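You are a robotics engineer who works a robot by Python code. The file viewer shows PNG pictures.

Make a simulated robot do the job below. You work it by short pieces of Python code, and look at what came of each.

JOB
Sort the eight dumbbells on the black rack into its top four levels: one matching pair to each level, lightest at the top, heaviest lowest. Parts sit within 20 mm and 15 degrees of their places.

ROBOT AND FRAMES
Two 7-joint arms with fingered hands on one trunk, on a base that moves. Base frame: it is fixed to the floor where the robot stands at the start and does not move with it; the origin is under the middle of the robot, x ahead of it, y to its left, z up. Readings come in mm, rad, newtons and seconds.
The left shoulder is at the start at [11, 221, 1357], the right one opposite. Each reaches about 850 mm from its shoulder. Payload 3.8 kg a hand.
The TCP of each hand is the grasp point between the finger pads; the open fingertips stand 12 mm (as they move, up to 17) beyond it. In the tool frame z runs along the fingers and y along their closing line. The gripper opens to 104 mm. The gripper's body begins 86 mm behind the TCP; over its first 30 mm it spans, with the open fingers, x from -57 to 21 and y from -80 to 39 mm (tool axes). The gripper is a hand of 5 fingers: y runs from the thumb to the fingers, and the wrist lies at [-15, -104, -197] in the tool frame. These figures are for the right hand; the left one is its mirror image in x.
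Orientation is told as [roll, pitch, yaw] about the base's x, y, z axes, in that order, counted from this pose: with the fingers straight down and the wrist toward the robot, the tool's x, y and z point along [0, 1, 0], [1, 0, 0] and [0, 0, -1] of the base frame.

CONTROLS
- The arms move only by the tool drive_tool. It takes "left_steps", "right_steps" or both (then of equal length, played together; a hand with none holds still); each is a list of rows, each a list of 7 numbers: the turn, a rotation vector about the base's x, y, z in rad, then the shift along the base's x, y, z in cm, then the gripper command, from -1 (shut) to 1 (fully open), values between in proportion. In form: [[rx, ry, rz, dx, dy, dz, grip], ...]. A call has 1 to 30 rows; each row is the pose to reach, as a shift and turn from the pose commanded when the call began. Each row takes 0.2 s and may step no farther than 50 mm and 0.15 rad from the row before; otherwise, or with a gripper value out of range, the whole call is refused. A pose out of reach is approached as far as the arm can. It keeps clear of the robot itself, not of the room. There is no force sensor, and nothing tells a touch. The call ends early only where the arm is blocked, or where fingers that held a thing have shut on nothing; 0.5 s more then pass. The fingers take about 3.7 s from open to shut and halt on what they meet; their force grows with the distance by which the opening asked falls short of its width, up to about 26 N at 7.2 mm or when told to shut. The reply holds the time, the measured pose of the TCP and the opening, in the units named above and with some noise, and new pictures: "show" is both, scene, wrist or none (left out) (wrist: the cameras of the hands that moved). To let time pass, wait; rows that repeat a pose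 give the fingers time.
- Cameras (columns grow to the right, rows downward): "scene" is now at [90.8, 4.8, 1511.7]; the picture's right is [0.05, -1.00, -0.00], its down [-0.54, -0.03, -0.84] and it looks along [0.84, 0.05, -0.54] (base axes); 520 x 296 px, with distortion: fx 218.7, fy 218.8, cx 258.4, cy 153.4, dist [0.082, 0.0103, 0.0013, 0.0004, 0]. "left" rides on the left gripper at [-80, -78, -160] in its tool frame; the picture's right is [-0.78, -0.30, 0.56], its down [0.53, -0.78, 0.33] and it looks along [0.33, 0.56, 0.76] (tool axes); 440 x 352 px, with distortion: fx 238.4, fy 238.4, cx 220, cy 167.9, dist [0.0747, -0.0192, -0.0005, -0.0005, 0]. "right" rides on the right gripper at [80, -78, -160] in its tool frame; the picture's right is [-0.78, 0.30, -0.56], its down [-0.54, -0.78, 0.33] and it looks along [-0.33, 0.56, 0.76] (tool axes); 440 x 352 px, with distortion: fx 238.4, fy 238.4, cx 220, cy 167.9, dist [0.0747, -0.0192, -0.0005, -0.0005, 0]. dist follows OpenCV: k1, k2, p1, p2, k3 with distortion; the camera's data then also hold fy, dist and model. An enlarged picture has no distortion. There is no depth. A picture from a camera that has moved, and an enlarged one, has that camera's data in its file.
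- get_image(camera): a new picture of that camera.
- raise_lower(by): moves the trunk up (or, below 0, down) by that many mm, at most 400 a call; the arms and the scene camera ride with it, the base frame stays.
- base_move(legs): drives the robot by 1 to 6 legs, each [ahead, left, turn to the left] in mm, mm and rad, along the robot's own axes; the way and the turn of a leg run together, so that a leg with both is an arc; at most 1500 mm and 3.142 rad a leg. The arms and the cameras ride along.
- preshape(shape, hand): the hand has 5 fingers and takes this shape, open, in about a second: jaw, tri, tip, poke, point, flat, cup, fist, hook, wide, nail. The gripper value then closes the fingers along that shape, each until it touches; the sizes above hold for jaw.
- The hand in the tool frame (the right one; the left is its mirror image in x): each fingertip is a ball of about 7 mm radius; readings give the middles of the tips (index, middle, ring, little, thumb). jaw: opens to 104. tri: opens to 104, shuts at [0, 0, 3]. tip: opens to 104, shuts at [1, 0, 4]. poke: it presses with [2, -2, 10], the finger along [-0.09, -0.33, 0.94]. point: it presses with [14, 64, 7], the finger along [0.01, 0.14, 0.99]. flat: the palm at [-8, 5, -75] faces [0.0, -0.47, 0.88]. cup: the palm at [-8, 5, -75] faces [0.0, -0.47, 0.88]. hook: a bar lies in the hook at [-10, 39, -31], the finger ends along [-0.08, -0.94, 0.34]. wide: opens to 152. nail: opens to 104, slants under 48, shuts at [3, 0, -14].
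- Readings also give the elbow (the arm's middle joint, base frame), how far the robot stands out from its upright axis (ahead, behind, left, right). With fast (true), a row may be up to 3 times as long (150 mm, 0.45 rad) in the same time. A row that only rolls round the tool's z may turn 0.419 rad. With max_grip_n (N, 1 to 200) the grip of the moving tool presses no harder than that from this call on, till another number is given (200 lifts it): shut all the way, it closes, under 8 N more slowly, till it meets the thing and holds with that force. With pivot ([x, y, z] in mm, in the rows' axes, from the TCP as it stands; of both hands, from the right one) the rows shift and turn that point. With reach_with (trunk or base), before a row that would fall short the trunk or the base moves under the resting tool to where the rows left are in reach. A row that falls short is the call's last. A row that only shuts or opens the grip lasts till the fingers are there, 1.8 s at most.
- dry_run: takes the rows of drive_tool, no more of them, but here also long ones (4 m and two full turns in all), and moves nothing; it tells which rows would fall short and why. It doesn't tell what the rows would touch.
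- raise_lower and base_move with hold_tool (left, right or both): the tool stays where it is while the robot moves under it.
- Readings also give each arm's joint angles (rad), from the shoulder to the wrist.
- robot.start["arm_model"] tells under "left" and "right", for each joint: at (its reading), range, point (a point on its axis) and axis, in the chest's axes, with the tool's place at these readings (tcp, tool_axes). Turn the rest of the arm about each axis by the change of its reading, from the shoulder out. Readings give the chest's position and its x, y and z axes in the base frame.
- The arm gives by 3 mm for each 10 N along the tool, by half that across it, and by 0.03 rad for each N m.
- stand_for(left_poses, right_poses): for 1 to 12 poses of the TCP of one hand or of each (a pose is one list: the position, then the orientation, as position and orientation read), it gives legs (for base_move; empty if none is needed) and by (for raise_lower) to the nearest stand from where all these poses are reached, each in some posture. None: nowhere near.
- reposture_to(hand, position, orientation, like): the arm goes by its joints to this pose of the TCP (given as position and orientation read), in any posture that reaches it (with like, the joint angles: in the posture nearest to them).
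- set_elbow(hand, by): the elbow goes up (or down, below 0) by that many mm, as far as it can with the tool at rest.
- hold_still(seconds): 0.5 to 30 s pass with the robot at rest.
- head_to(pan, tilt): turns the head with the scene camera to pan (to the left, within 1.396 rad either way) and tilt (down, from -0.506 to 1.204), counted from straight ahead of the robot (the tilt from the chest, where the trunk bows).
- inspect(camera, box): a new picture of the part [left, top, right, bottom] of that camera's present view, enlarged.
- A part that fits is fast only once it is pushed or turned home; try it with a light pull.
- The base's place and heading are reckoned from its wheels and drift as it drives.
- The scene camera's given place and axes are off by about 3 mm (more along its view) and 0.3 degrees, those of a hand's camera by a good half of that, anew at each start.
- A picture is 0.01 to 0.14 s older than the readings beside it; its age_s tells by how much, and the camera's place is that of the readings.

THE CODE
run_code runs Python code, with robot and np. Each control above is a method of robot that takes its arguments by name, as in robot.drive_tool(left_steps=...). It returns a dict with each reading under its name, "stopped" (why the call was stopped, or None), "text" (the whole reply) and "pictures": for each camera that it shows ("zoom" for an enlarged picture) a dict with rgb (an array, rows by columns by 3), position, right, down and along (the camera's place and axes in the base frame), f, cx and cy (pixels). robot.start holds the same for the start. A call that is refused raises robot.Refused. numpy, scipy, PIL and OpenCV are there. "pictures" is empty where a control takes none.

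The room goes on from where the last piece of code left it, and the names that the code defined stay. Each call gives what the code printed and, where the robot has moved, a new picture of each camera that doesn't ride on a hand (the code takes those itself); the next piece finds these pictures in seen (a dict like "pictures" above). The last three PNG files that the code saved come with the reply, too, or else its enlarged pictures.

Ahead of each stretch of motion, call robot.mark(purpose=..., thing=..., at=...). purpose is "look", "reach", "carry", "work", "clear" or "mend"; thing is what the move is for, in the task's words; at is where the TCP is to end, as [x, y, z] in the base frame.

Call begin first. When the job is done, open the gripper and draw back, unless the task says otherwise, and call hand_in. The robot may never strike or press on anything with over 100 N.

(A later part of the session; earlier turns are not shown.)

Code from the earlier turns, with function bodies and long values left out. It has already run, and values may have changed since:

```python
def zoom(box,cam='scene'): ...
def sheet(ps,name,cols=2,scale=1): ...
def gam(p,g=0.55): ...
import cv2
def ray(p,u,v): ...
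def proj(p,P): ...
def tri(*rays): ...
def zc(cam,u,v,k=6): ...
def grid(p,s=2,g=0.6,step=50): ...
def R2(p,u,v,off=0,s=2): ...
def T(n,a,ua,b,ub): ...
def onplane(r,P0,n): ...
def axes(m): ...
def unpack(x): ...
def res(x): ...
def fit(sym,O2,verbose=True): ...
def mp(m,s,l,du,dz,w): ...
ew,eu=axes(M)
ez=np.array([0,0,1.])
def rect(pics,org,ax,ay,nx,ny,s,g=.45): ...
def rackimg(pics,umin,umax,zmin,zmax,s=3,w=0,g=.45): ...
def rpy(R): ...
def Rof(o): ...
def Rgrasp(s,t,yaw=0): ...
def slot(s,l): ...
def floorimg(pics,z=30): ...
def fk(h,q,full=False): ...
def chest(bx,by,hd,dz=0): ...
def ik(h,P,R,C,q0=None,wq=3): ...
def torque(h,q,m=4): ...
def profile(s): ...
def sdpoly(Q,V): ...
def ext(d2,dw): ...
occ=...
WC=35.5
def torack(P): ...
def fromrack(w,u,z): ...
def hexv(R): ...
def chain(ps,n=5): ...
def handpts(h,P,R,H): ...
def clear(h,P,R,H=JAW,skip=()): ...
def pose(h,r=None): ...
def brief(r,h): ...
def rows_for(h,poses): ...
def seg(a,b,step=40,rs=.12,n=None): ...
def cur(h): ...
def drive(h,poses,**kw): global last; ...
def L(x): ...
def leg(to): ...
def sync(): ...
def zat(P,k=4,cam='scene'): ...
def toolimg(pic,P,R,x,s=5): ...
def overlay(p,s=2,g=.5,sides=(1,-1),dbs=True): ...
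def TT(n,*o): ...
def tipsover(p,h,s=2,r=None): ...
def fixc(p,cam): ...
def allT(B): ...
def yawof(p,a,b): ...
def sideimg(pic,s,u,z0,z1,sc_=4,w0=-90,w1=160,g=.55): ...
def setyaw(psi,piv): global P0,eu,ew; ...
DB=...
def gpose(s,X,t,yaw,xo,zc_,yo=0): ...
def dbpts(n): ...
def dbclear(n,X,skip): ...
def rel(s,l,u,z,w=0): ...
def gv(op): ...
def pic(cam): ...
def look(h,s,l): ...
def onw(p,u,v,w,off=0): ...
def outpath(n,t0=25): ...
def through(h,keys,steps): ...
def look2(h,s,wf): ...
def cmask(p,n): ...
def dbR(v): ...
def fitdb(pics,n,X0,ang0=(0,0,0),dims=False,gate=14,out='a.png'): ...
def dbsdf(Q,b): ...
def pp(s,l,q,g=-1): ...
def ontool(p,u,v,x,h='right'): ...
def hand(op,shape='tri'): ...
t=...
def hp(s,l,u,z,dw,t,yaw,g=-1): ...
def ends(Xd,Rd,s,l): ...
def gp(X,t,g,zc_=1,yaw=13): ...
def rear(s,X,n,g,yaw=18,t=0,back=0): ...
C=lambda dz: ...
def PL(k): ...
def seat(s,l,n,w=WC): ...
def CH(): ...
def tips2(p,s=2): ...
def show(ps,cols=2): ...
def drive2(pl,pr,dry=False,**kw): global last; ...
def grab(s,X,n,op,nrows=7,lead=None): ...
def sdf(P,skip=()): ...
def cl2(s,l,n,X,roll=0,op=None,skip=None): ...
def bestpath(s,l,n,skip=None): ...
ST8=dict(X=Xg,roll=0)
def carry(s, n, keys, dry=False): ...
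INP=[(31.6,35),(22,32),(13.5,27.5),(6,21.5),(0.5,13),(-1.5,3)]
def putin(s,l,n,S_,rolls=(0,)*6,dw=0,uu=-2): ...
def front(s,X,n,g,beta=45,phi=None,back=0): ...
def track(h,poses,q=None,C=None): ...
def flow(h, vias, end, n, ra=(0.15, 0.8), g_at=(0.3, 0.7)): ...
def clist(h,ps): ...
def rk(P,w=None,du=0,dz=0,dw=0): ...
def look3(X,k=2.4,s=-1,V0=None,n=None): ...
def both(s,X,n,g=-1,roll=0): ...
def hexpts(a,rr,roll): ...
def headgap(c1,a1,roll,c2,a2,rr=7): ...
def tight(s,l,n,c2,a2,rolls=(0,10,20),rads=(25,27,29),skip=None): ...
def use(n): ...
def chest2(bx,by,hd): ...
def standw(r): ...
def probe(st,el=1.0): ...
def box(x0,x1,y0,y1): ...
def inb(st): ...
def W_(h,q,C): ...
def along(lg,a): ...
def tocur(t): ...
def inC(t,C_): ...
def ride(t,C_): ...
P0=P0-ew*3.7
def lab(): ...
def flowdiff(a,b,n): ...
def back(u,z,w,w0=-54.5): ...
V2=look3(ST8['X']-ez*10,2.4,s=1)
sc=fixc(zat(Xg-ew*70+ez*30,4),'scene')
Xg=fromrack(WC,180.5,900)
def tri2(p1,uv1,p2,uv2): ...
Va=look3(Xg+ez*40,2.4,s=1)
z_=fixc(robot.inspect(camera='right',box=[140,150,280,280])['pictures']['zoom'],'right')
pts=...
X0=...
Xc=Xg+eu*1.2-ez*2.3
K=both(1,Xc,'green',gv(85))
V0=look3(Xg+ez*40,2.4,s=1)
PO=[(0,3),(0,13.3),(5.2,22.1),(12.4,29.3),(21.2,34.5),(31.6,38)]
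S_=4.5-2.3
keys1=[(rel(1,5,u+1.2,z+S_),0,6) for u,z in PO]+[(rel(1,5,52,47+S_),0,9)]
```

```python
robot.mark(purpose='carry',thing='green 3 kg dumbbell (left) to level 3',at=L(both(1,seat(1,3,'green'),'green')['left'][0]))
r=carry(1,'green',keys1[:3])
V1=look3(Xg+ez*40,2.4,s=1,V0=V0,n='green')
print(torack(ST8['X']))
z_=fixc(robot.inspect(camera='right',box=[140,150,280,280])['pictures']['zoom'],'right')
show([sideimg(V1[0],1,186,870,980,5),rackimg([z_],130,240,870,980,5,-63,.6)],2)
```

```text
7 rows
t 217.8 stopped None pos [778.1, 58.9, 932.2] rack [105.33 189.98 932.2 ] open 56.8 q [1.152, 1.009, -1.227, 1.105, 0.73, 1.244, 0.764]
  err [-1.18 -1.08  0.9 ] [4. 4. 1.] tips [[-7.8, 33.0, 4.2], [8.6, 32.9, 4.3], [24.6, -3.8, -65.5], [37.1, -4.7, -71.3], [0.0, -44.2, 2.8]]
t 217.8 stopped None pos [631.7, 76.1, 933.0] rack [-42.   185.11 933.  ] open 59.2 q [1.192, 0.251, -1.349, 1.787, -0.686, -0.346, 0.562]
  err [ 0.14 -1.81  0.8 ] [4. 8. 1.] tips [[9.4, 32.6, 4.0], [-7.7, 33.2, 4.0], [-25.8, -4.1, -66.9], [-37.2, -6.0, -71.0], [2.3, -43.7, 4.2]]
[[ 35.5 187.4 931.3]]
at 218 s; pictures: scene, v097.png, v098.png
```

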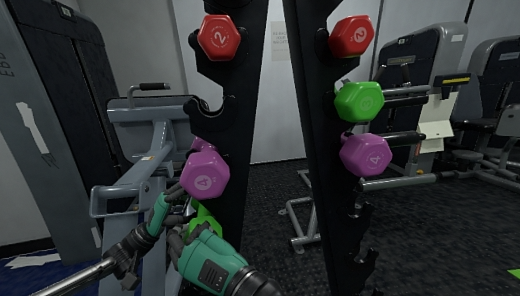

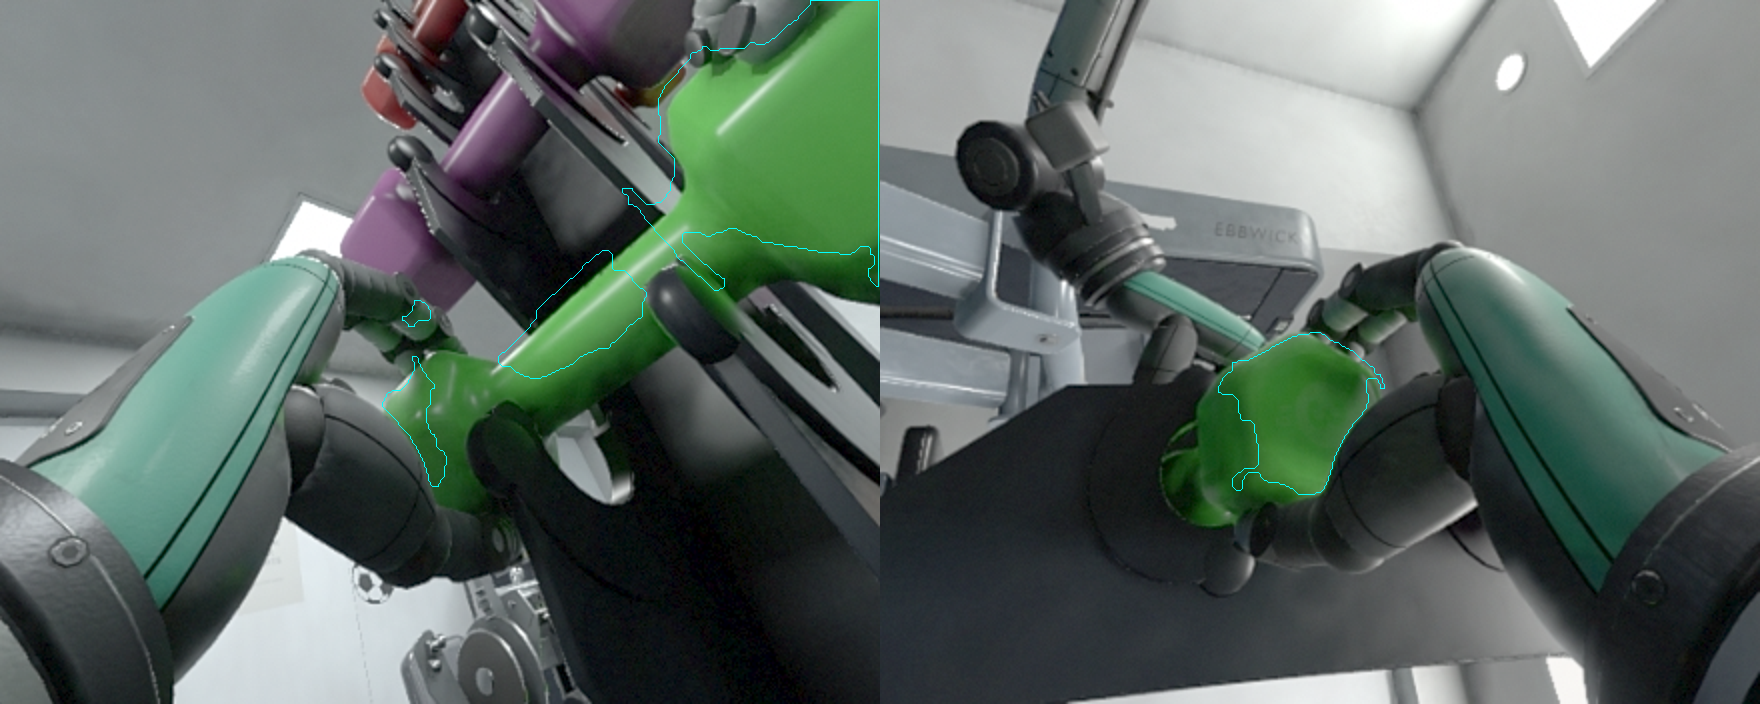

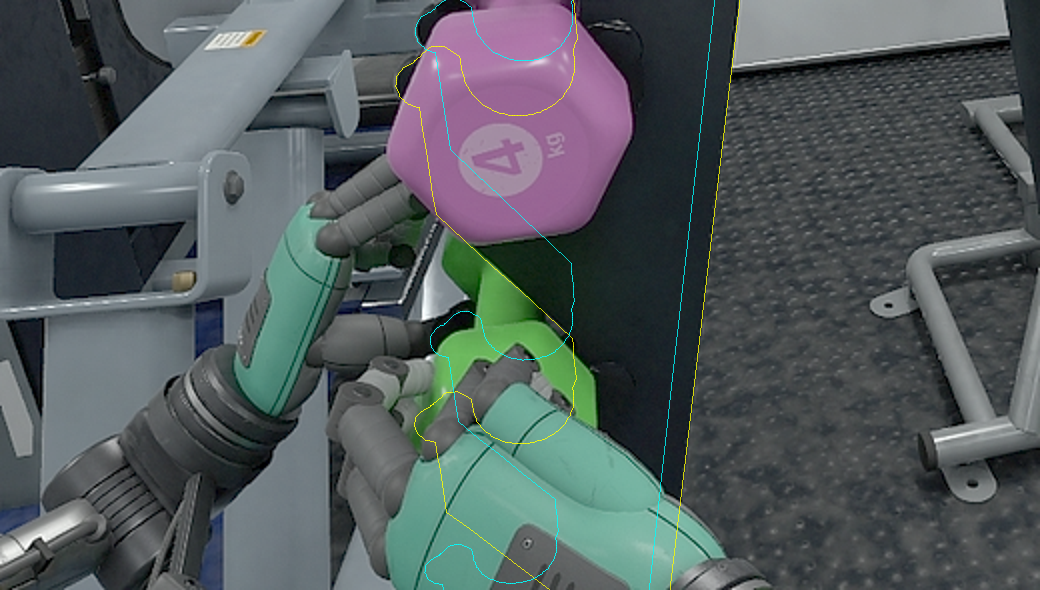

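```python
show([np.hstack([sideimg(V1[0],1,186,870,980,5),rackimg([z_],130,240,870,980,5,-63,.6)])],1)
V1b=[fixc(pic('left'),'left'),fixc(pic('right'),'right')]
print(flowdiff(V1[0],V1b[0],'green'),flowdiff(V1[1],V1b[1],'green'))
```

```text
slip mm [-0.01  0.04] 11
Traceback (most recent call last):
  File "code113", line 3, in <module>
    print(flowdiff(V1[0],V1b[0],'green'),flowdiff(V1[1],V1b[1],'green'))
                                         ~~~~~~~~^^^^^^^^^^^^^^^^^^^^^^
  File "code86", line 4, in flowdiff
    pts=cv2.goodFeaturesToTrack(cv2.GaussianBlur(ga,(5,5),0),40,.1,6,mask=m);q,st,_=cv2.calcOpticalFlowPyrLK(ga,gb,pts,None);dd=np.median((q-pts)[st==1],0)/(a['f']/175);print('slip mm',dd,len(pts));return float(np.linalg.norm(dd))
                                                                                    ~~~~~~~~~~~~~~~~~~~~~~~~^^^^^^^^^^^^^^^^
cv2.error: OpenCV(4.12.0) /io/opencv/modules/video/src/lkpyramid.cpp:1281: error: (-215:Assertion failed) (npoints = prevPtsMat.checkVector(2, CV_32F, true)) >= 0 in function 'calc'
at 218 s; pictures: v100.png
```

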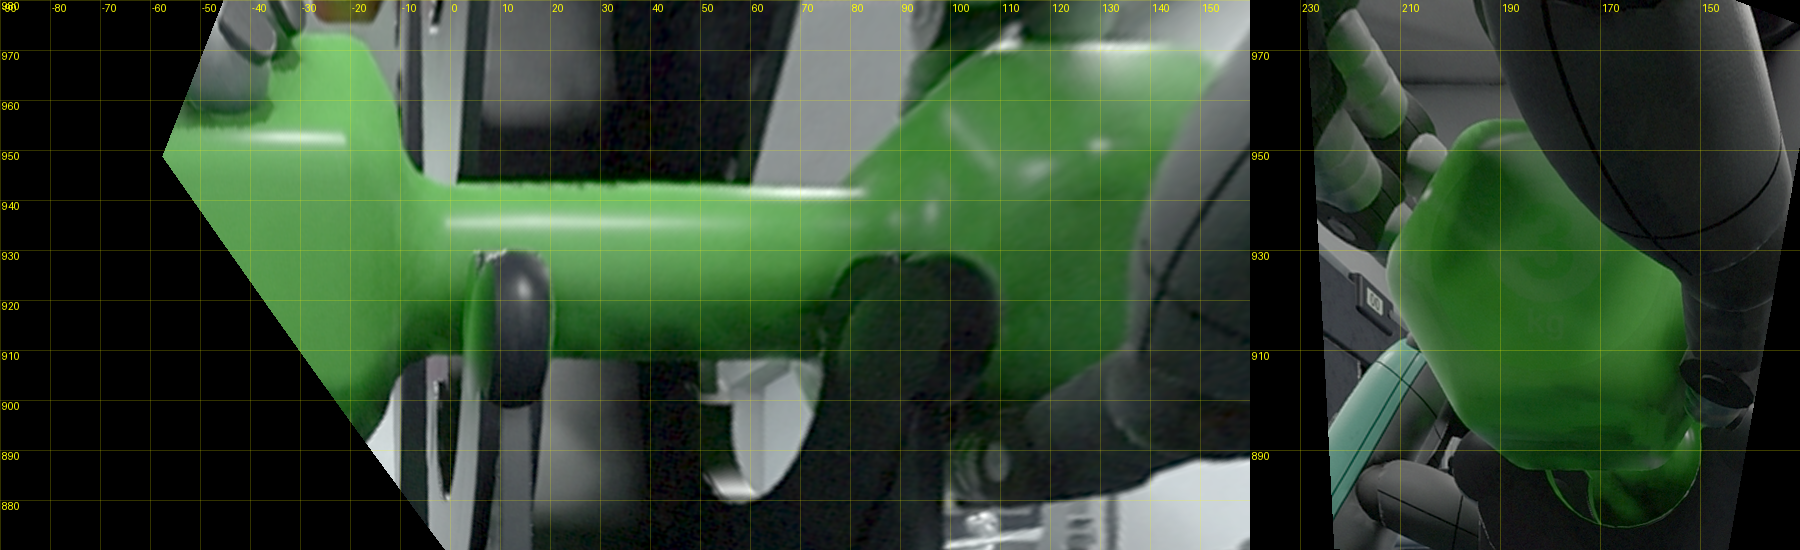

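```python
S_=5.3
pts=[rel(1,5,u,z-2.3) for u,z in PO[3:]]+[rel(1,5,52,46),rel(1,5,76,75),rel(1,5,91,115),rel(1,4,115,-6),rel(1,4,110,45),rel(1,3,104,-12),rel(1,3,82,22),rel(1,3,64,33),rel(1,3,49,36)]
steps=[6,6,6,9,13,15,16,18,16,14,11,8]
X0=ST8['X']-ez*S_;cs=[]
for X in pts: cs+=[cl2(1,5,'green',X0+(X-X0)*t) for t in(.5,1)];X0=X
print(np.array(cs)[:6].min(0),np.array(cs)[6:].min(0))
keys=[(X+ez*S_+eu*1.5,0,st) for X,st in zip(pts,steps)]
t=carry(1,'green',keys,True);print(t[:30])
if t.startswith('every row') and np.min(cs)>5:
    r=carry(1,'green',keys);del occ[1,5]
    V2=look3(ST8['X'],2.4,s=1,V0=V1,n='green')
    print(torack(ST8['X']))
    z_=fixc(robot.inspect(camera='right',box=[140,150,280,280])['pictures']['zoom'],'right')
    show([np.hstack([sideimg(V2[0],1,188,1160,1270,5),rackimg([z_],130,240,1160,1270,5,-63,.6)])],1)
```

```text
[ 4.9 14.7 13.1 32.9] [13.7 14.7 24.4 26.7]
32 rows
Traceback (most recent call last):
  File "code114", line 8, in <module>
    t=carry(1,'green',keys,True);print(t[:30])
  File "code55", line 13, in carry
    if dry: return drive2(pl,pr,True)
                   ~~~~~~^^^^^^^^^^^^
  File "code51", line 9, in drive2
    if dry: return robot.dry_run(**a)['text']
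                   ~~~~~~~~~~~~~^^^^^
Refused: the rows must be a list of 1 to 30 entries
at 218 s; pictures: none, as the robot has not moved
```

```python
steps=[6,6,6,9,13,15,16,18,20,14,11,16]
keys=[(X+ez*S_+eu*1.5,0,st) for X,st in zip(pts,steps)]
keys[-2]=(rel(1,3,60+1.5,34+S_),0,13)
t=carry(1,'green',keys,True);print(t[:30])
if t.startswith('every row'):
    r=carry(1,'green',keys);del occ[1,5]
    V2=look3(ST8['X'],2.4,s=1,V0=V1,n='green')
    print(torack(ST8['X']))
    z_=fixc(robot.inspect(camera='right',box=[140,150,280,280])['pictures']['zoom'],'right')
    show([np.hstack([sideimg(V2[0],1,188,1160,1270,5),rackimg([z_],130,240,1160,1270,5,-63,.6)])],1)
```

```text
31 rows
Traceback (most recent call last):
  File "code115", line 4, in <module>
    t=carry(1,'green',keys,True);print(t[:30])
  File "code55", line 13, in carry
    if dry: return drive2(pl,pr,True)
                   ~~~~~~^^^^^^^^^^^^
  File "code51", line 9, in drive2
    if dry: return robot.dry_run(**a)['text']
                   ~~~~~~~~~~~~~^^^^^
Refused: the rows must be a list of 1 to 30 entries
at 218 s; pictures: none, as the robot has not moved
```

```python
def nrows(keys):
    X0=ST8['X'];o=[]
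    for X,_,st in keys: d=np.linalg.norm(X-X0);o.append((round(d,1),int(np.ceil(d/st))));X0=X
    return o
keys[7]=keys[7][:2]+(26,)
print(nrows(keys))
t=carry(1,'green',keys,True);print(t[:30])
if t.startswith('every row'):
    r=carry(1,'green',keys);del occ[1,5]
    V2=look3(ST8['X'],2.4,s=1,V0=V1,n='green')
    print(torack(ST8['X']))
    z_=fixc(robot.inspect(camera='right',box=[140,150,280,280])['pictures']['zoom'],'right')
    show([np.hstack([sideimg(V2[0],1,188,1160,1270,5),rackimg([z_],130,240,1160,1270,5,-63,.6)])],1)
```

```text
[(np.float64(11.0), 2), (np.float64(10.2), 2), (np.float64(11.0), 2), (np.float64(22.9), 3), (np.float64(37.6), 3), (np.float64(42.7), 3), (np.float64(40.2), 3), (np.float64(51.2), 2), (np.float64(61.9), 4), (np.float64(40.5), 3), (np.float64(25.1), 2), (np.float64(11.2), 1)]
30 rows
every row is in reach
left fin
30 rows
t 224.2 stopped None pos [780.3, 60.6, 1221.3] rack [ 107.25  191.99 1221.3 ] open 57.1 q [1.583, 1.187, -1.066, 1.386, 0.552, 0.723, 1.199]
  err [ 0.71 -1.46 -0.2 ] [ 0. 10. -1.] tips [[-7.8, 33.0, 4.2], [8.6, 32.9, 4.3], [24.6, -3.8, -65.5], [37.1, -4.7, -71.3], [0.3, -44.6, 2.6]]
t 224.2 stopped None pos [634.7, 77.5, 1221.5] rack [ -39.24  186.94 1221.5 ] open 59.1 q [2.019, 0.23, -1.307, 1.744, 0.351, -0.499, 0.311]
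  err [ 2.83 -2.49 -0.9 ] [ 6.  5. -1.] tips [[9.4, 32.6, 4.0], [-5.6, 32.7, 3.3], [-25.8, -4.1, -66.9], [-37.2, -6.0, -71.0], [1.3, -44.3, 2.7]]
[[  35.5  189.5 1221.5]]
at 224 s; pictures: scene, v101.png, v102.png, v103.png
```

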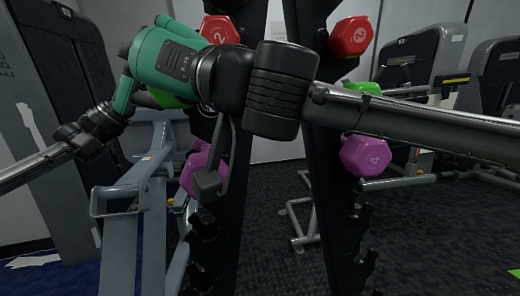

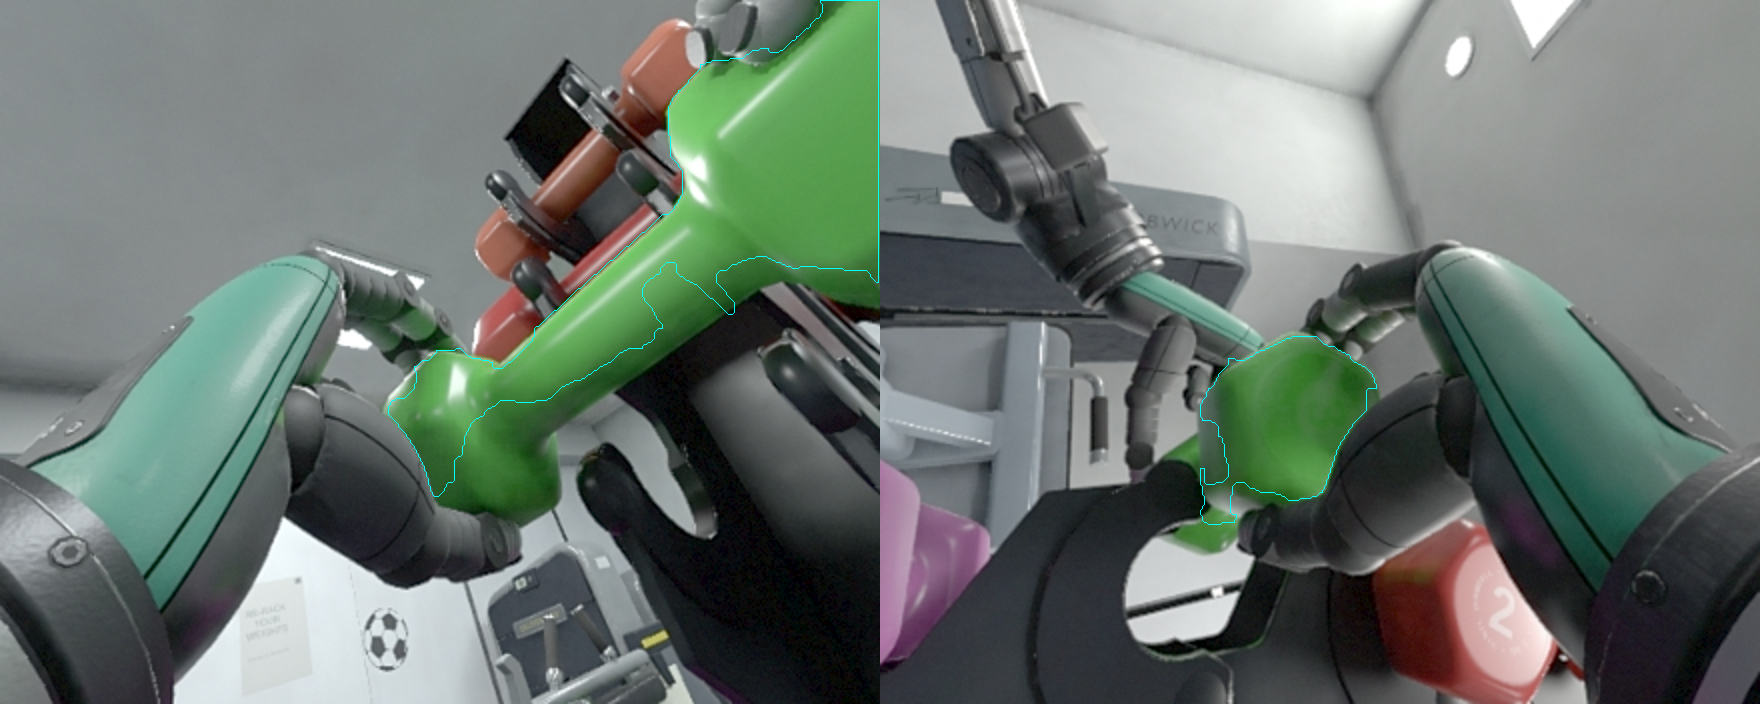

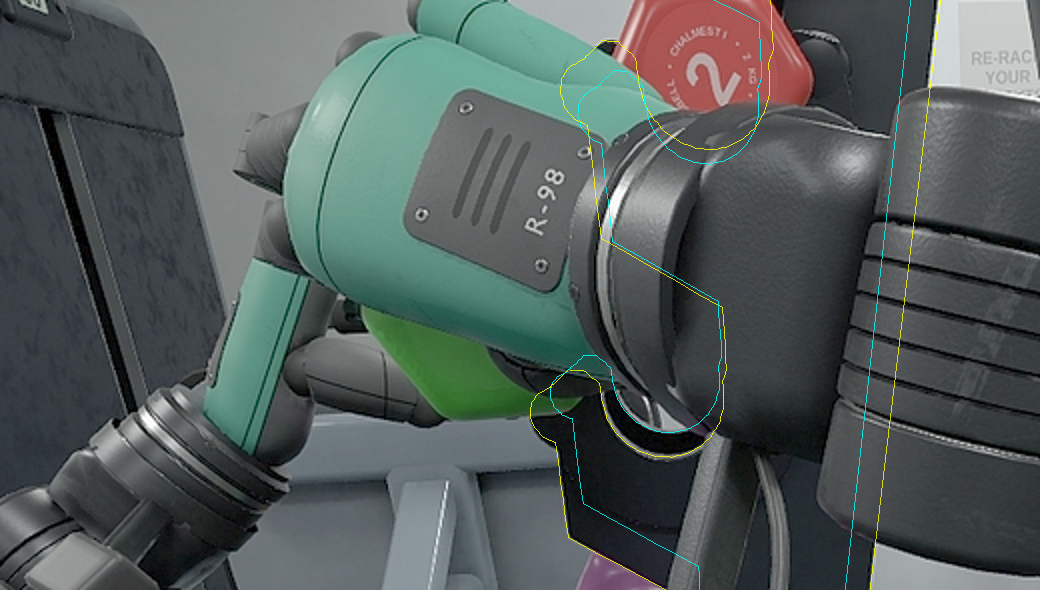

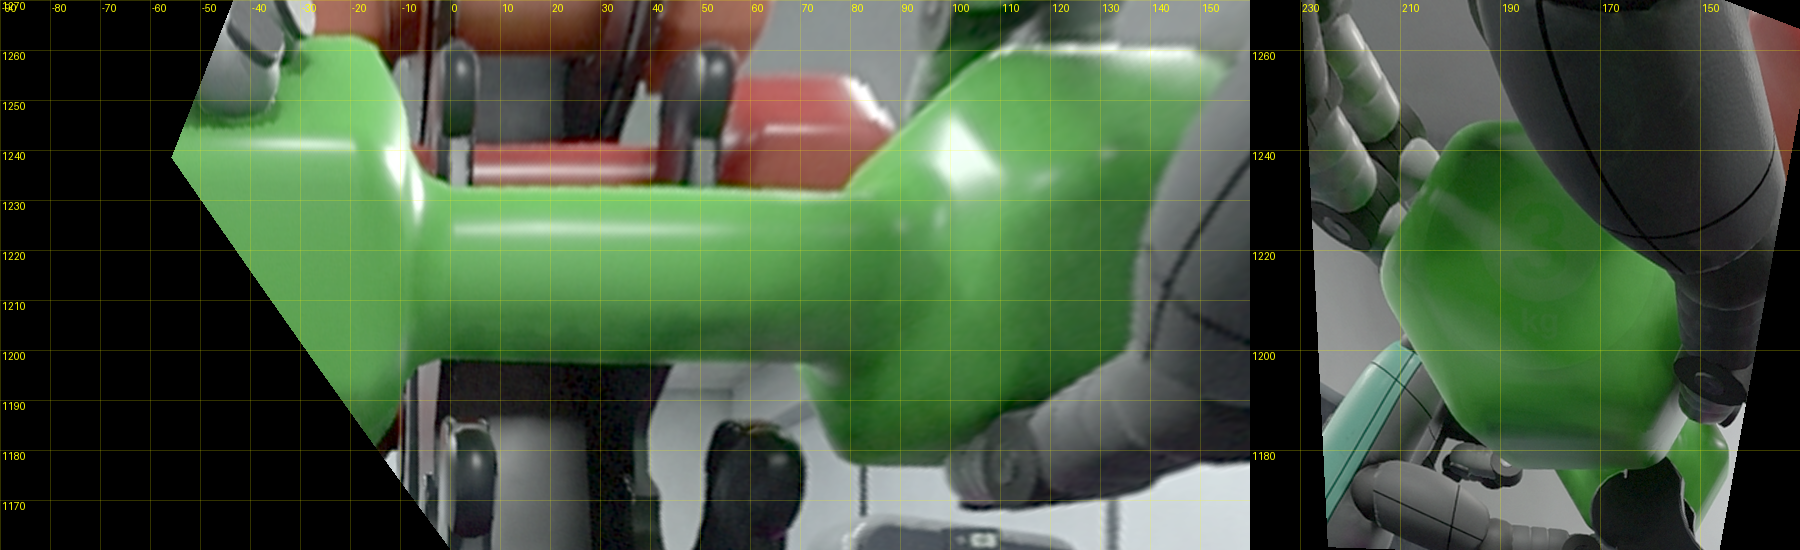

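```python
S_=5.8
PI=[(31.6,35.2),(21.6,32.8),(13.1,28),(5.5,21.8),(0.2,13.2),(0,3)]
keys=[(rel(1,3,u+1.9,z+S_,-1),0,6) for u,z in PI]+[(rel(1,3,1.5,DB['green']['r']-22.7+0.5,-1),0,4)]
r=carry(1,'green',keys);occ[1,3]='green'
V3=look3(ST8['X'],2.4,s=1,V0=V1,n='green')
z_=fixc(robot.inspect(camera='right',box=[140,150,280,280])['pictures']['zoom'],'right')
show([np.hstack([sideimg(V3[0],1,139,1120,1230,5),rackimg([z_],80,190,1120,1230,5,-63,.6)])],1)
```

```text
17 rows
t 228.0 stopped None pos [770.6, 12.8, 1176.7] rack [ 104.8   143.27 1176.7 ] open 56.5 q [1.456, 1.094, -1.016, 1.414, 0.609, 0.702, 1.021]
  err [-0.68 -0.96  3.4 ] [-5.  6. -1.] tips [[-8.2, 34.8, 4.4], [8.9, 35.5, 3.5], [24.6, -3.8, -65.5], [37.1, -4.7, -71.3], [1.1, -41.5, 2.1]]
t 228.0 stopped None pos [625.6, 29.6, 1176.9] rack [ -41.08  138.22 1176.9 ] open 59.6 q [1.864, 0.38, -1.295, 1.859, 0.262, -0.424, 0.283]
  err [ 2.04 -2.09  2.7 ] [-0. -3.  3.] tips [[8.3, 33.2, 4.0], [-7.3, 33.8, 4.0], [-25.8, -4.1, -66.9], [-37.2, -6.0, -71.0], [1.3, -44.3, 2.7]]
at 228 s; pictures: scene, v104.png, v105.png, v106.png
```

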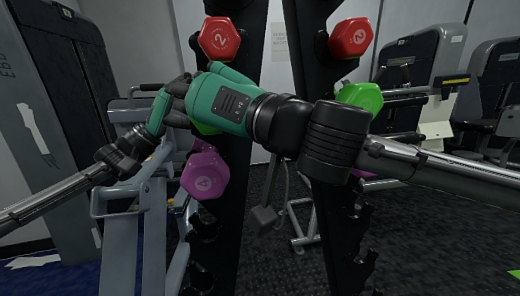

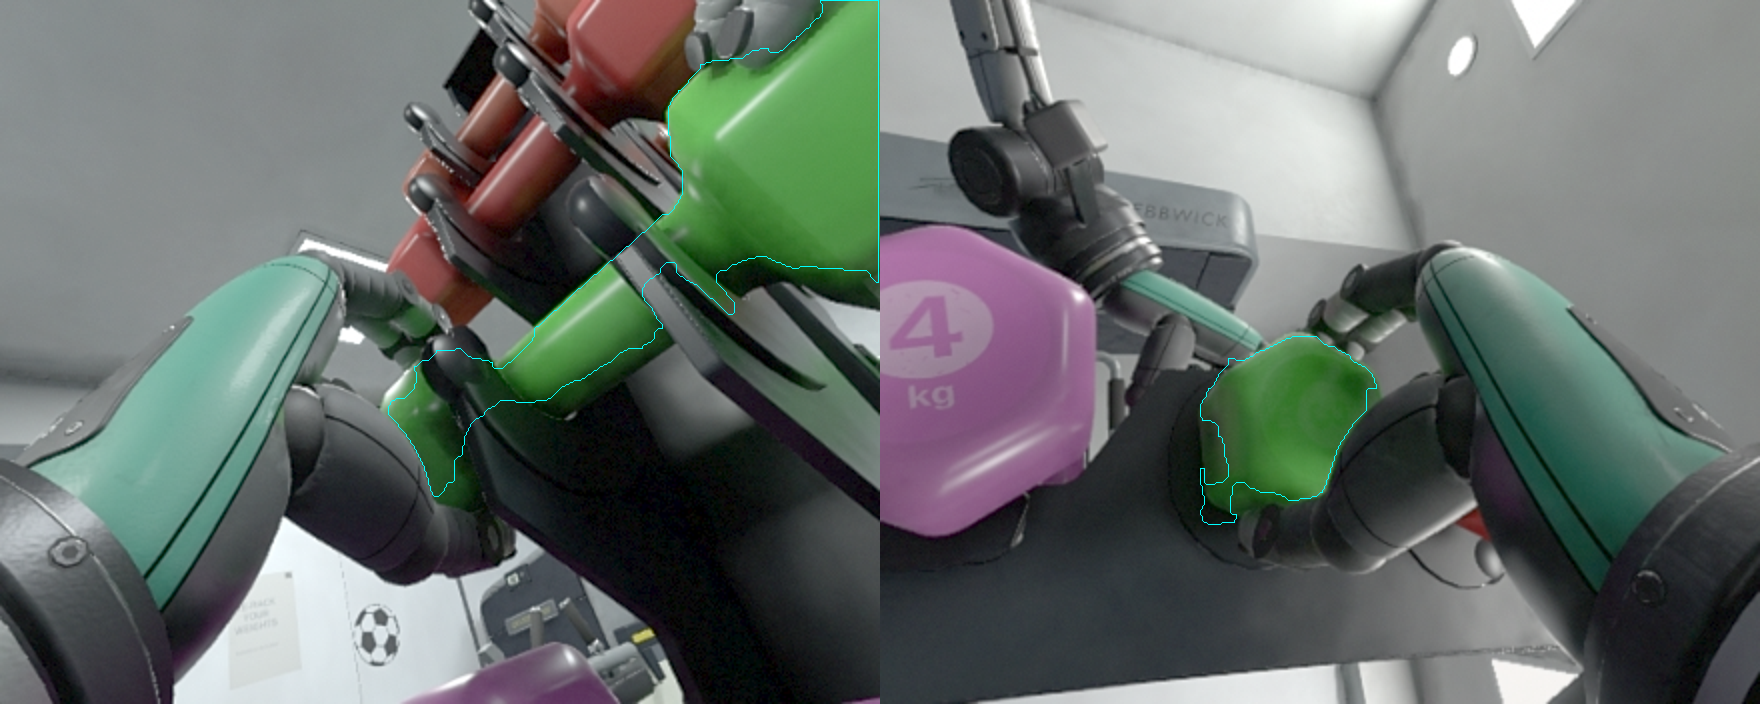

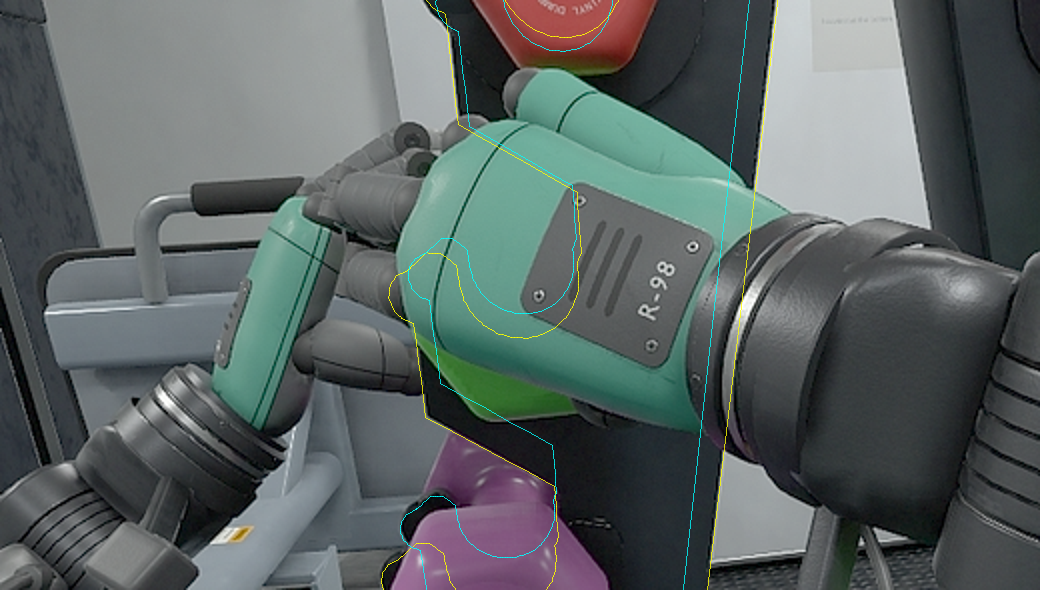

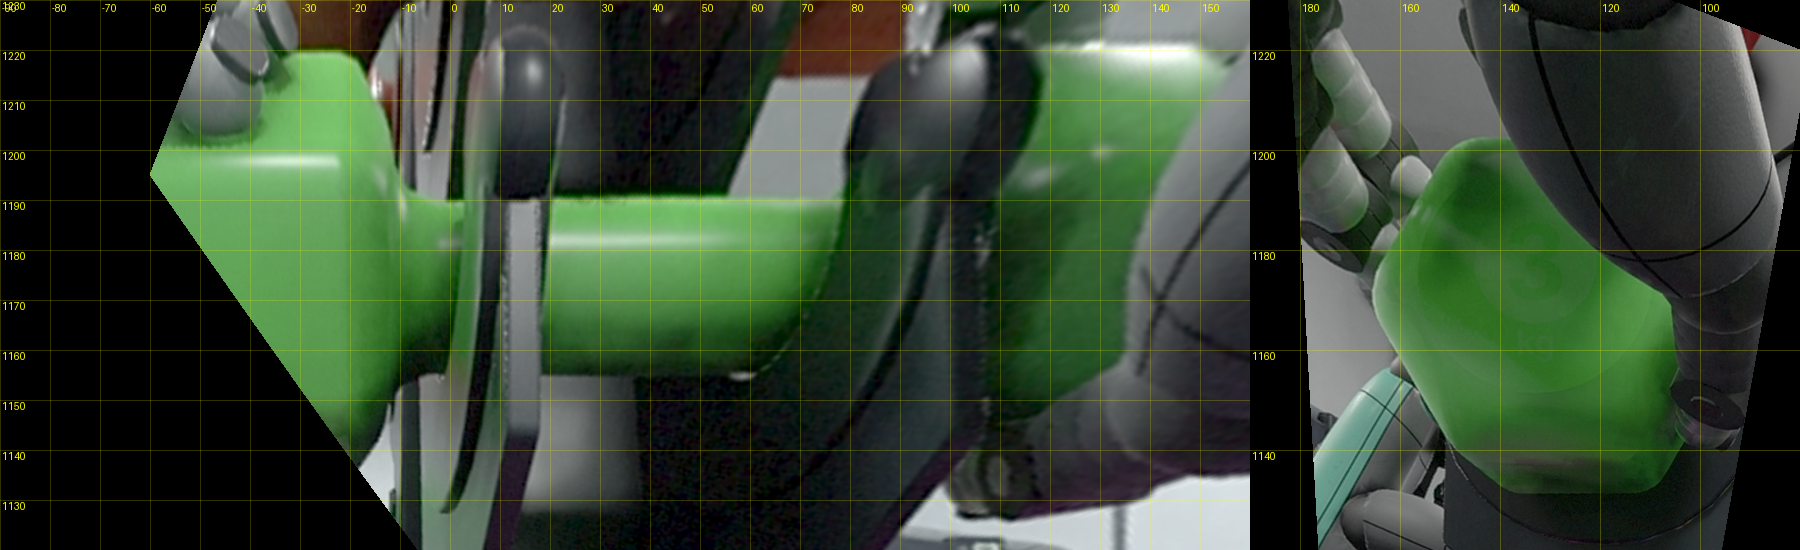

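```python
oL=cur('left')[:2]+(gv(87),);oR=cur('right')[:2]+(gv(87),)
eL=(fromrack(50,335,1080),)+oL[1:];eR=(fromrack(-150,110,930),)+oR[1:]
pl=flow(oL,[rk(oL[0],du=125)],eL,18);pr=flow(oR,[rk(oR[0],-135)],eR,18)
cL,cR=clist('left',[oL]+pl),clist('right',[oR]+pr);print(cL,cR)
t=drive2(pl,pr,True);print(t[:30])
if t.startswith('every row') and min(cL+cR)>4:
    robot.mark(purpose='clear',thing='green 3 kg dumbbell (left)',at=L(eL[0]))
    r=drive2([oL],[oR])
    if r['left_opening']>83 and r['right_opening']>83:
        r=drive2(pl,pr)
```

```text
[7.7, 9.0, 9.8, 12.3, 15.8, 18.2, 26.6, 40.1, 55.8, 68.8, 74.4, 79.4, 85.0, 92.3, 99.9, 106.7, 112.5, 117.4, 121.8] [6.1, 7.0, 8.1, 12.5, 22.4, 37.5, 50.3, 57.4, 64.4, 61.6, 59.3, 60.8, 62.3, 64.5, 69.9, 76.5, 83.0, 88.8, 94.3]
every row is in reach
left fin
t 230.2 stopped None pos [772.6, 13.2, 1172.8] rack [ 106.72  143.97 1172.8 ] open 88.5 q [1.452, 1.087, -1.021, 1.396, 0.599, 0.717, 1.023]
  err [ 1.32 -0.56 -0.5 ] [-3.  0.  1.] tips [[-8.3, 51.2, 4.0], [8.9, 50.9, 3.4], [25.7, -6.6, -54.5], [37.4, -8.5, -61.5], [0.5, -51.2, 3.3]]
t 230.2 stopped None pos [626.0, 29.3, 1173.8] rack [ -40.64  137.98 1173.8 ] open 87.9 q [1.861, 0.379, -1.299, 1.854, 0.264, -0.422, 0.281]
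  err [ 2.44 -2.39 -0.4 ] [3. 1. 4.] tips [[8.9, 49.2, 4.1], [-7.6, 50.8, 3.7], [-25.0, -7.3, -55.0], [-36.0, -8.3, -62.1], [0.1, -52.3, 3.6]]
t 234.4 stopped None pos [744.5, 209.0, 1081.0] rack [  49.67  333.37 1081.  ] open 88.5 q [1.171, 1.569, -1.152, 1.489, 0.846, 1.243, 0.974]
  err [-0.57 -1.56  1.  ] [-4. -1. -2.] tips [[-8.1, 50.1, 4.2], [8.9, 50.9, 3.4], [25.7, -6.6, -54.5], [37.4, -8.5, -61.5], [0.5, -51.2, 3.3]]
t 234.4 stopped None pos [515.4, 16.1, 930.3] rack [-148.03  108.4   930.3 ] open 87.9 q [0.96, 0.654, -1.239, 2.234, -0.665, -0.318, 0.452]
  err [ 1.71 -1.88  0.3 ] [3. 1. 4.] tips [[8.9, 49.2, 4.1], [-7.6, 50.8, 3.7], [-25.0, -7.3, -55.0], [-36.0, -8.3, -62.1], [0.1, -52.3, 3.6]]
at 234 s; pictures: scene
```

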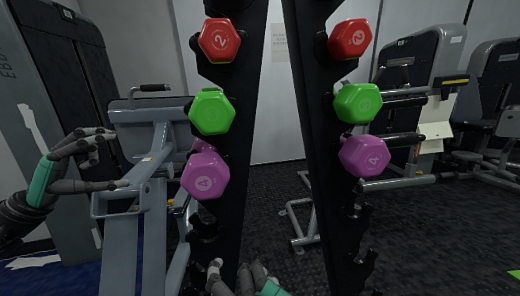

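```python
FW={'orange':-44.5,'red':-54.5,'green':-63,'purple':-71.5}
def facepanel(s,l,n):
    X=seat(s,l,n);q=torack(X)[0];p=fixc(zat(X+ew*(FW[n]-WC),3.2),'scene');u,z=int(round(q[1])),int(round(q[2]))
    im=rackimg([p],u-60,u+60,z-60,z+60,4,FW[n],.6).copy();cv2.drawMarker(im,(240,240),(0,255,255),cv2.MARKER_CROSS,30,1);return im
show([facepanel(s,l,n) for s in(1,-1) for l,n in((2,'red'),(3,'green'),(4,'purple'))],3)
lf=fixc(pic('left'),'left');rt=fixc(pic('right'),'right');show([grid(lf),grid(rt)],2)
```

```text
at 234 s; pictures: v107.png, v108.png
```

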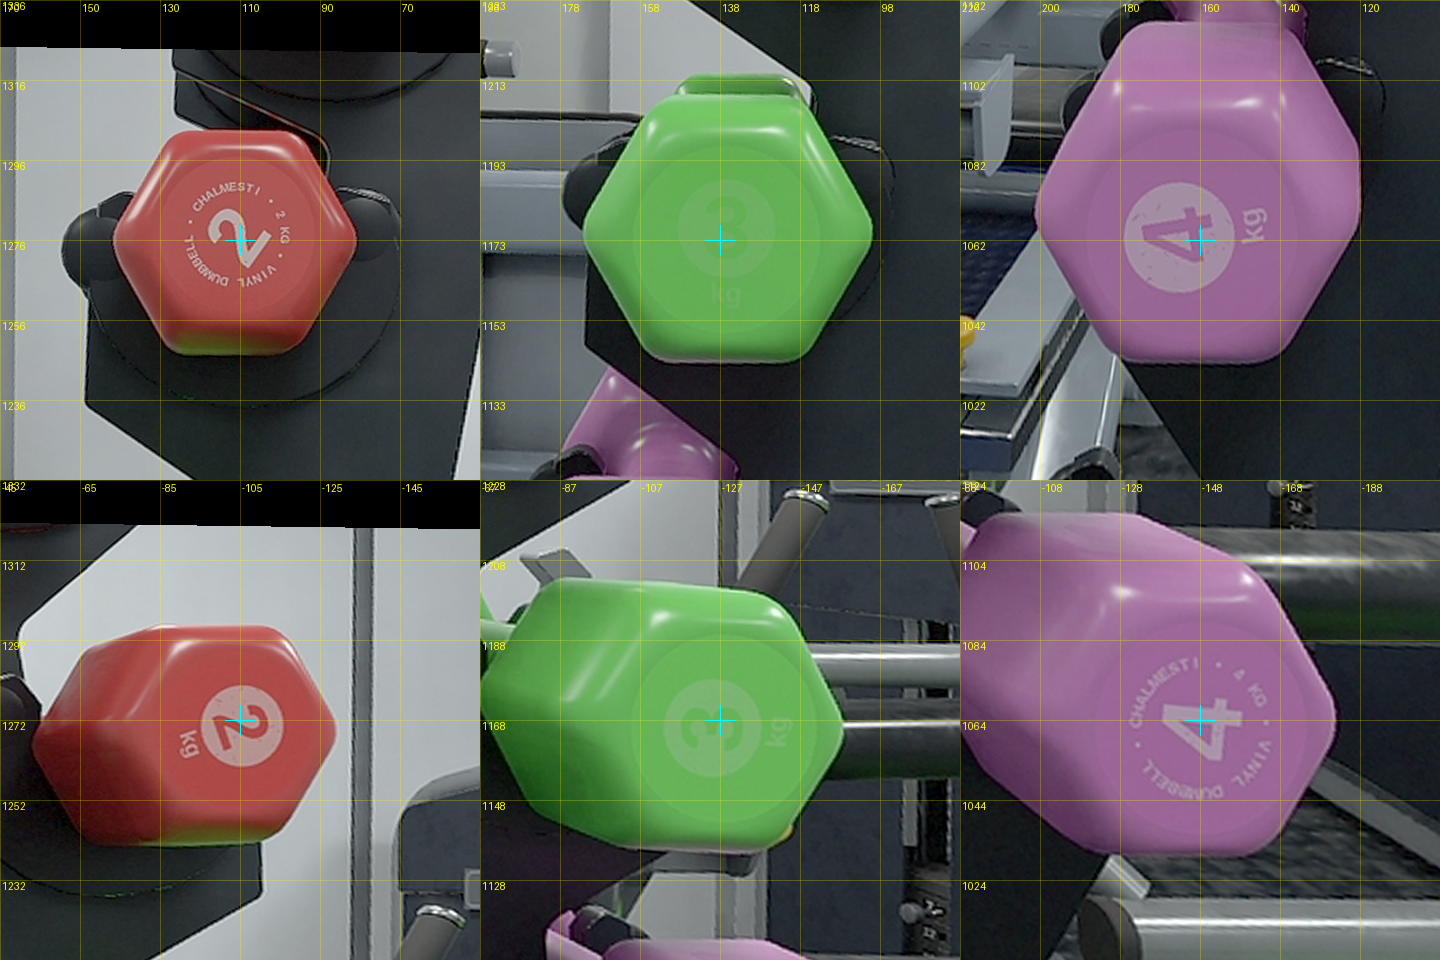

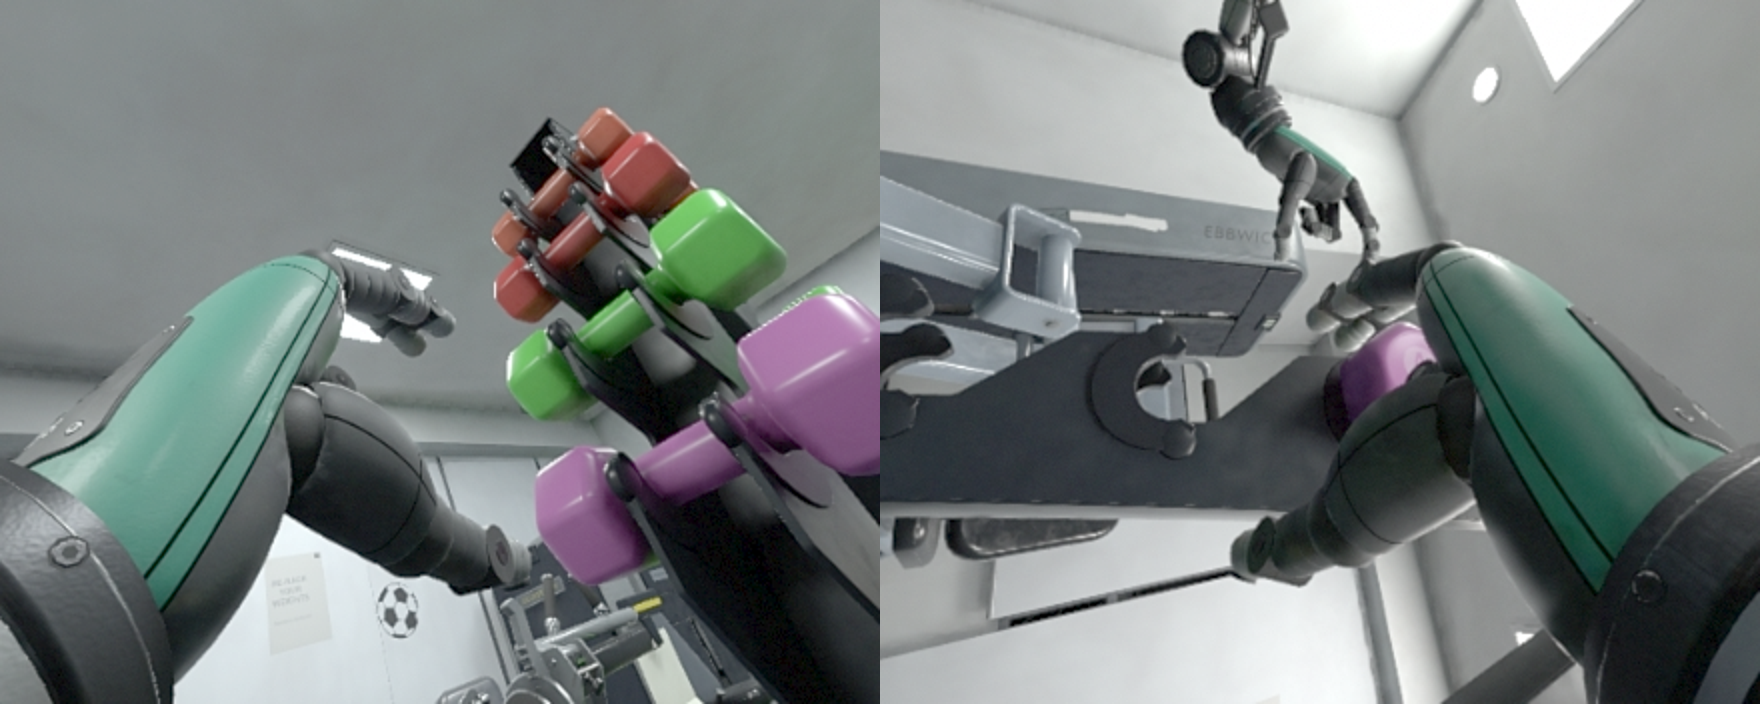

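```python
robot.mark(purpose='look',thing='orange 1 kg dumbbells on the top level',at=L(eL[0]))
r=robot.head_to(pan=0.25,tilt=-0.17)
show([facepanel(s,1,'orange') for s in(1,-1)],2)
a=robot.inspect(camera='scene',box=[150,20,420,172])['pictures']['zoom'];b=robot.inspect(camera='scene',box=[150,143,420,295])['pictures']['zoom']
show([cv2.resize(x['rgb'],None,fx=2,fy=2,interpolation=cv2.INTER_CUBIC) for x in(a,b)],1)
```

```text
at 236 s; pictures: scene, v109.png, v110.png
```

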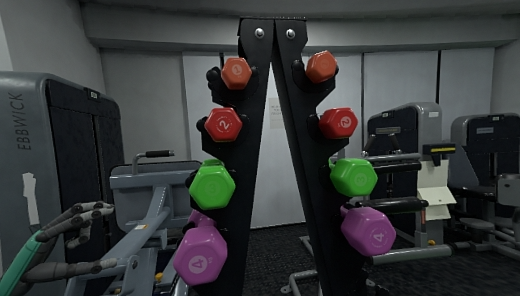

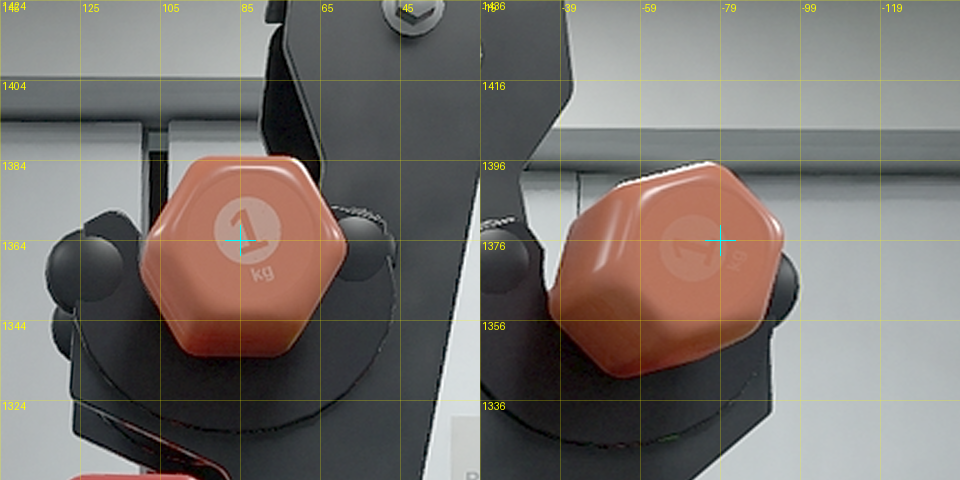

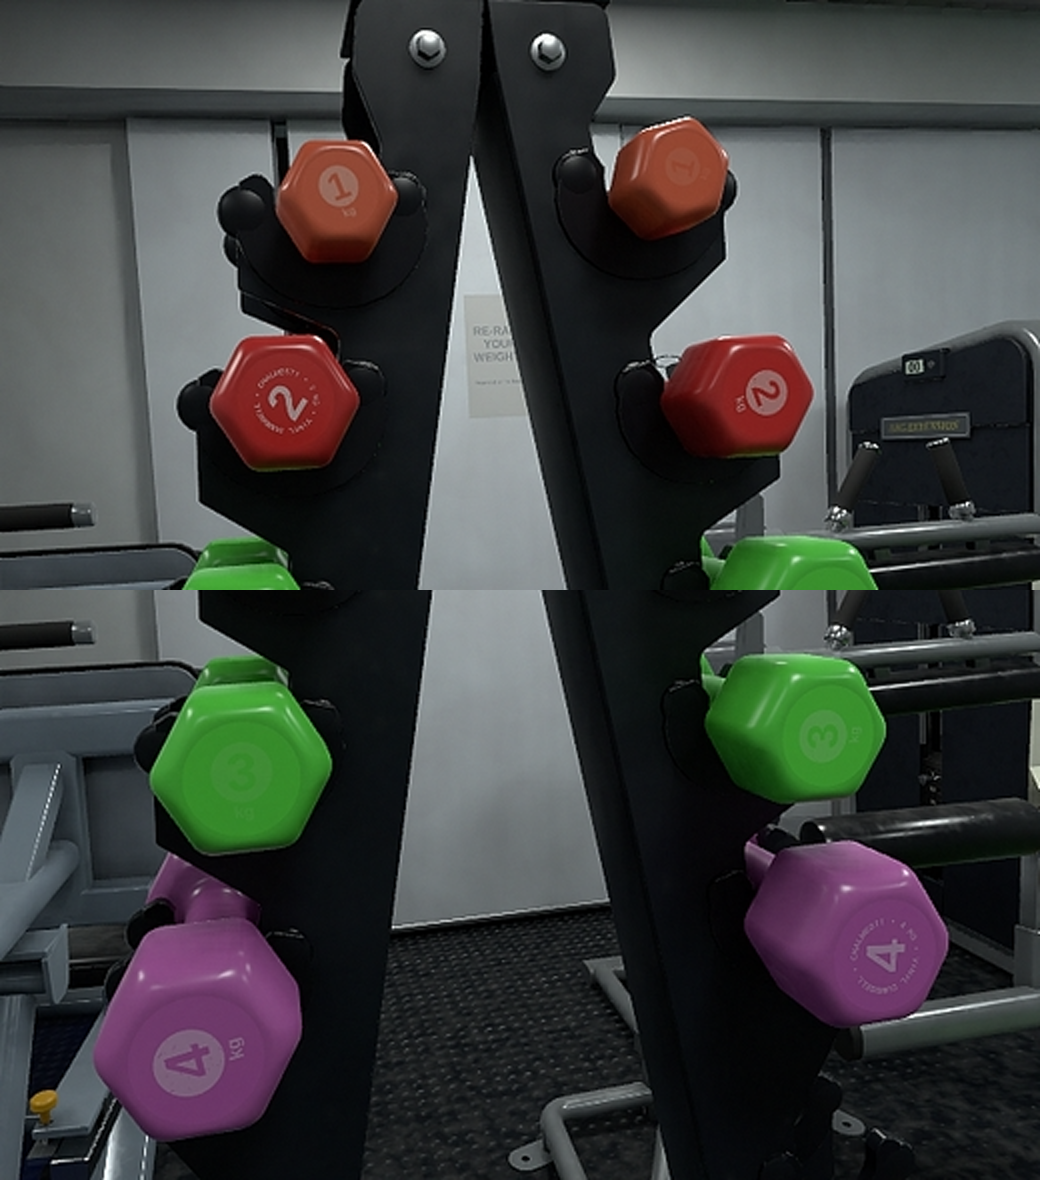

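```python
X=seat(-1,1,'orange');pz=fixc(zat(fromrack(-40,-72,1372),6),'scene')
im=rect([pz],P0+ew*(-38)+eu*(-25)+ez*1420,-eu,-ez,1000,1000,10,.6)
show([im],1)
hsv=cv2.cvtColor(im,cv2.COLOR_RGB2HSV);m=((hsv[...,1]>70)&((hsv[...,0]<20)|(hsv[...,0]>170))&(hsv[...,2]>80)).astype(np.uint8)
cs,_=cv2.findContours(m,cv2.RETR_EXTERNAL,cv2.CHAIN_APPROX_NONE);c=max(cs,key=len);ap=cv2.approxPolyDP(cv2.convexHull(c),3,True)[:,0]
for A,B in zip(ap,np.roll(ap,-1,0)):
    d=B-A
    if np.linalg.norm(d)>60: print(A,B,round(np.linalg.norm(d)/10,1),round(np.degrees(np.arctan2(-d[1],d[0]))%180,1))
ims=[]
for k in('b','z1','bc','b2'):
    ims.append(rackimg([globals()[k]],-170,-80,1120,1210,4,-44.5,.9))
show(ims,4)
```

```text
[592 235] [701 350] 15.8 133.5
[701 350] [734 404] 6.3 121.4
[733 436] [676 633] 20.5 73.9
[635 669] [521 721] 12.5 24.5
[521 721] [394 752] 13.1 13.7
[394 752] [293 747] 10.1 177.2
[293 747] [154 621] 18.8 137.8
[137 555] [196 384] 18.1 71.0
[196 384] [282 308] 11.5 41.5
[324 283] [545 230] 22.7 13.5
at 236 s; pictures: v111.png, v112.png
```

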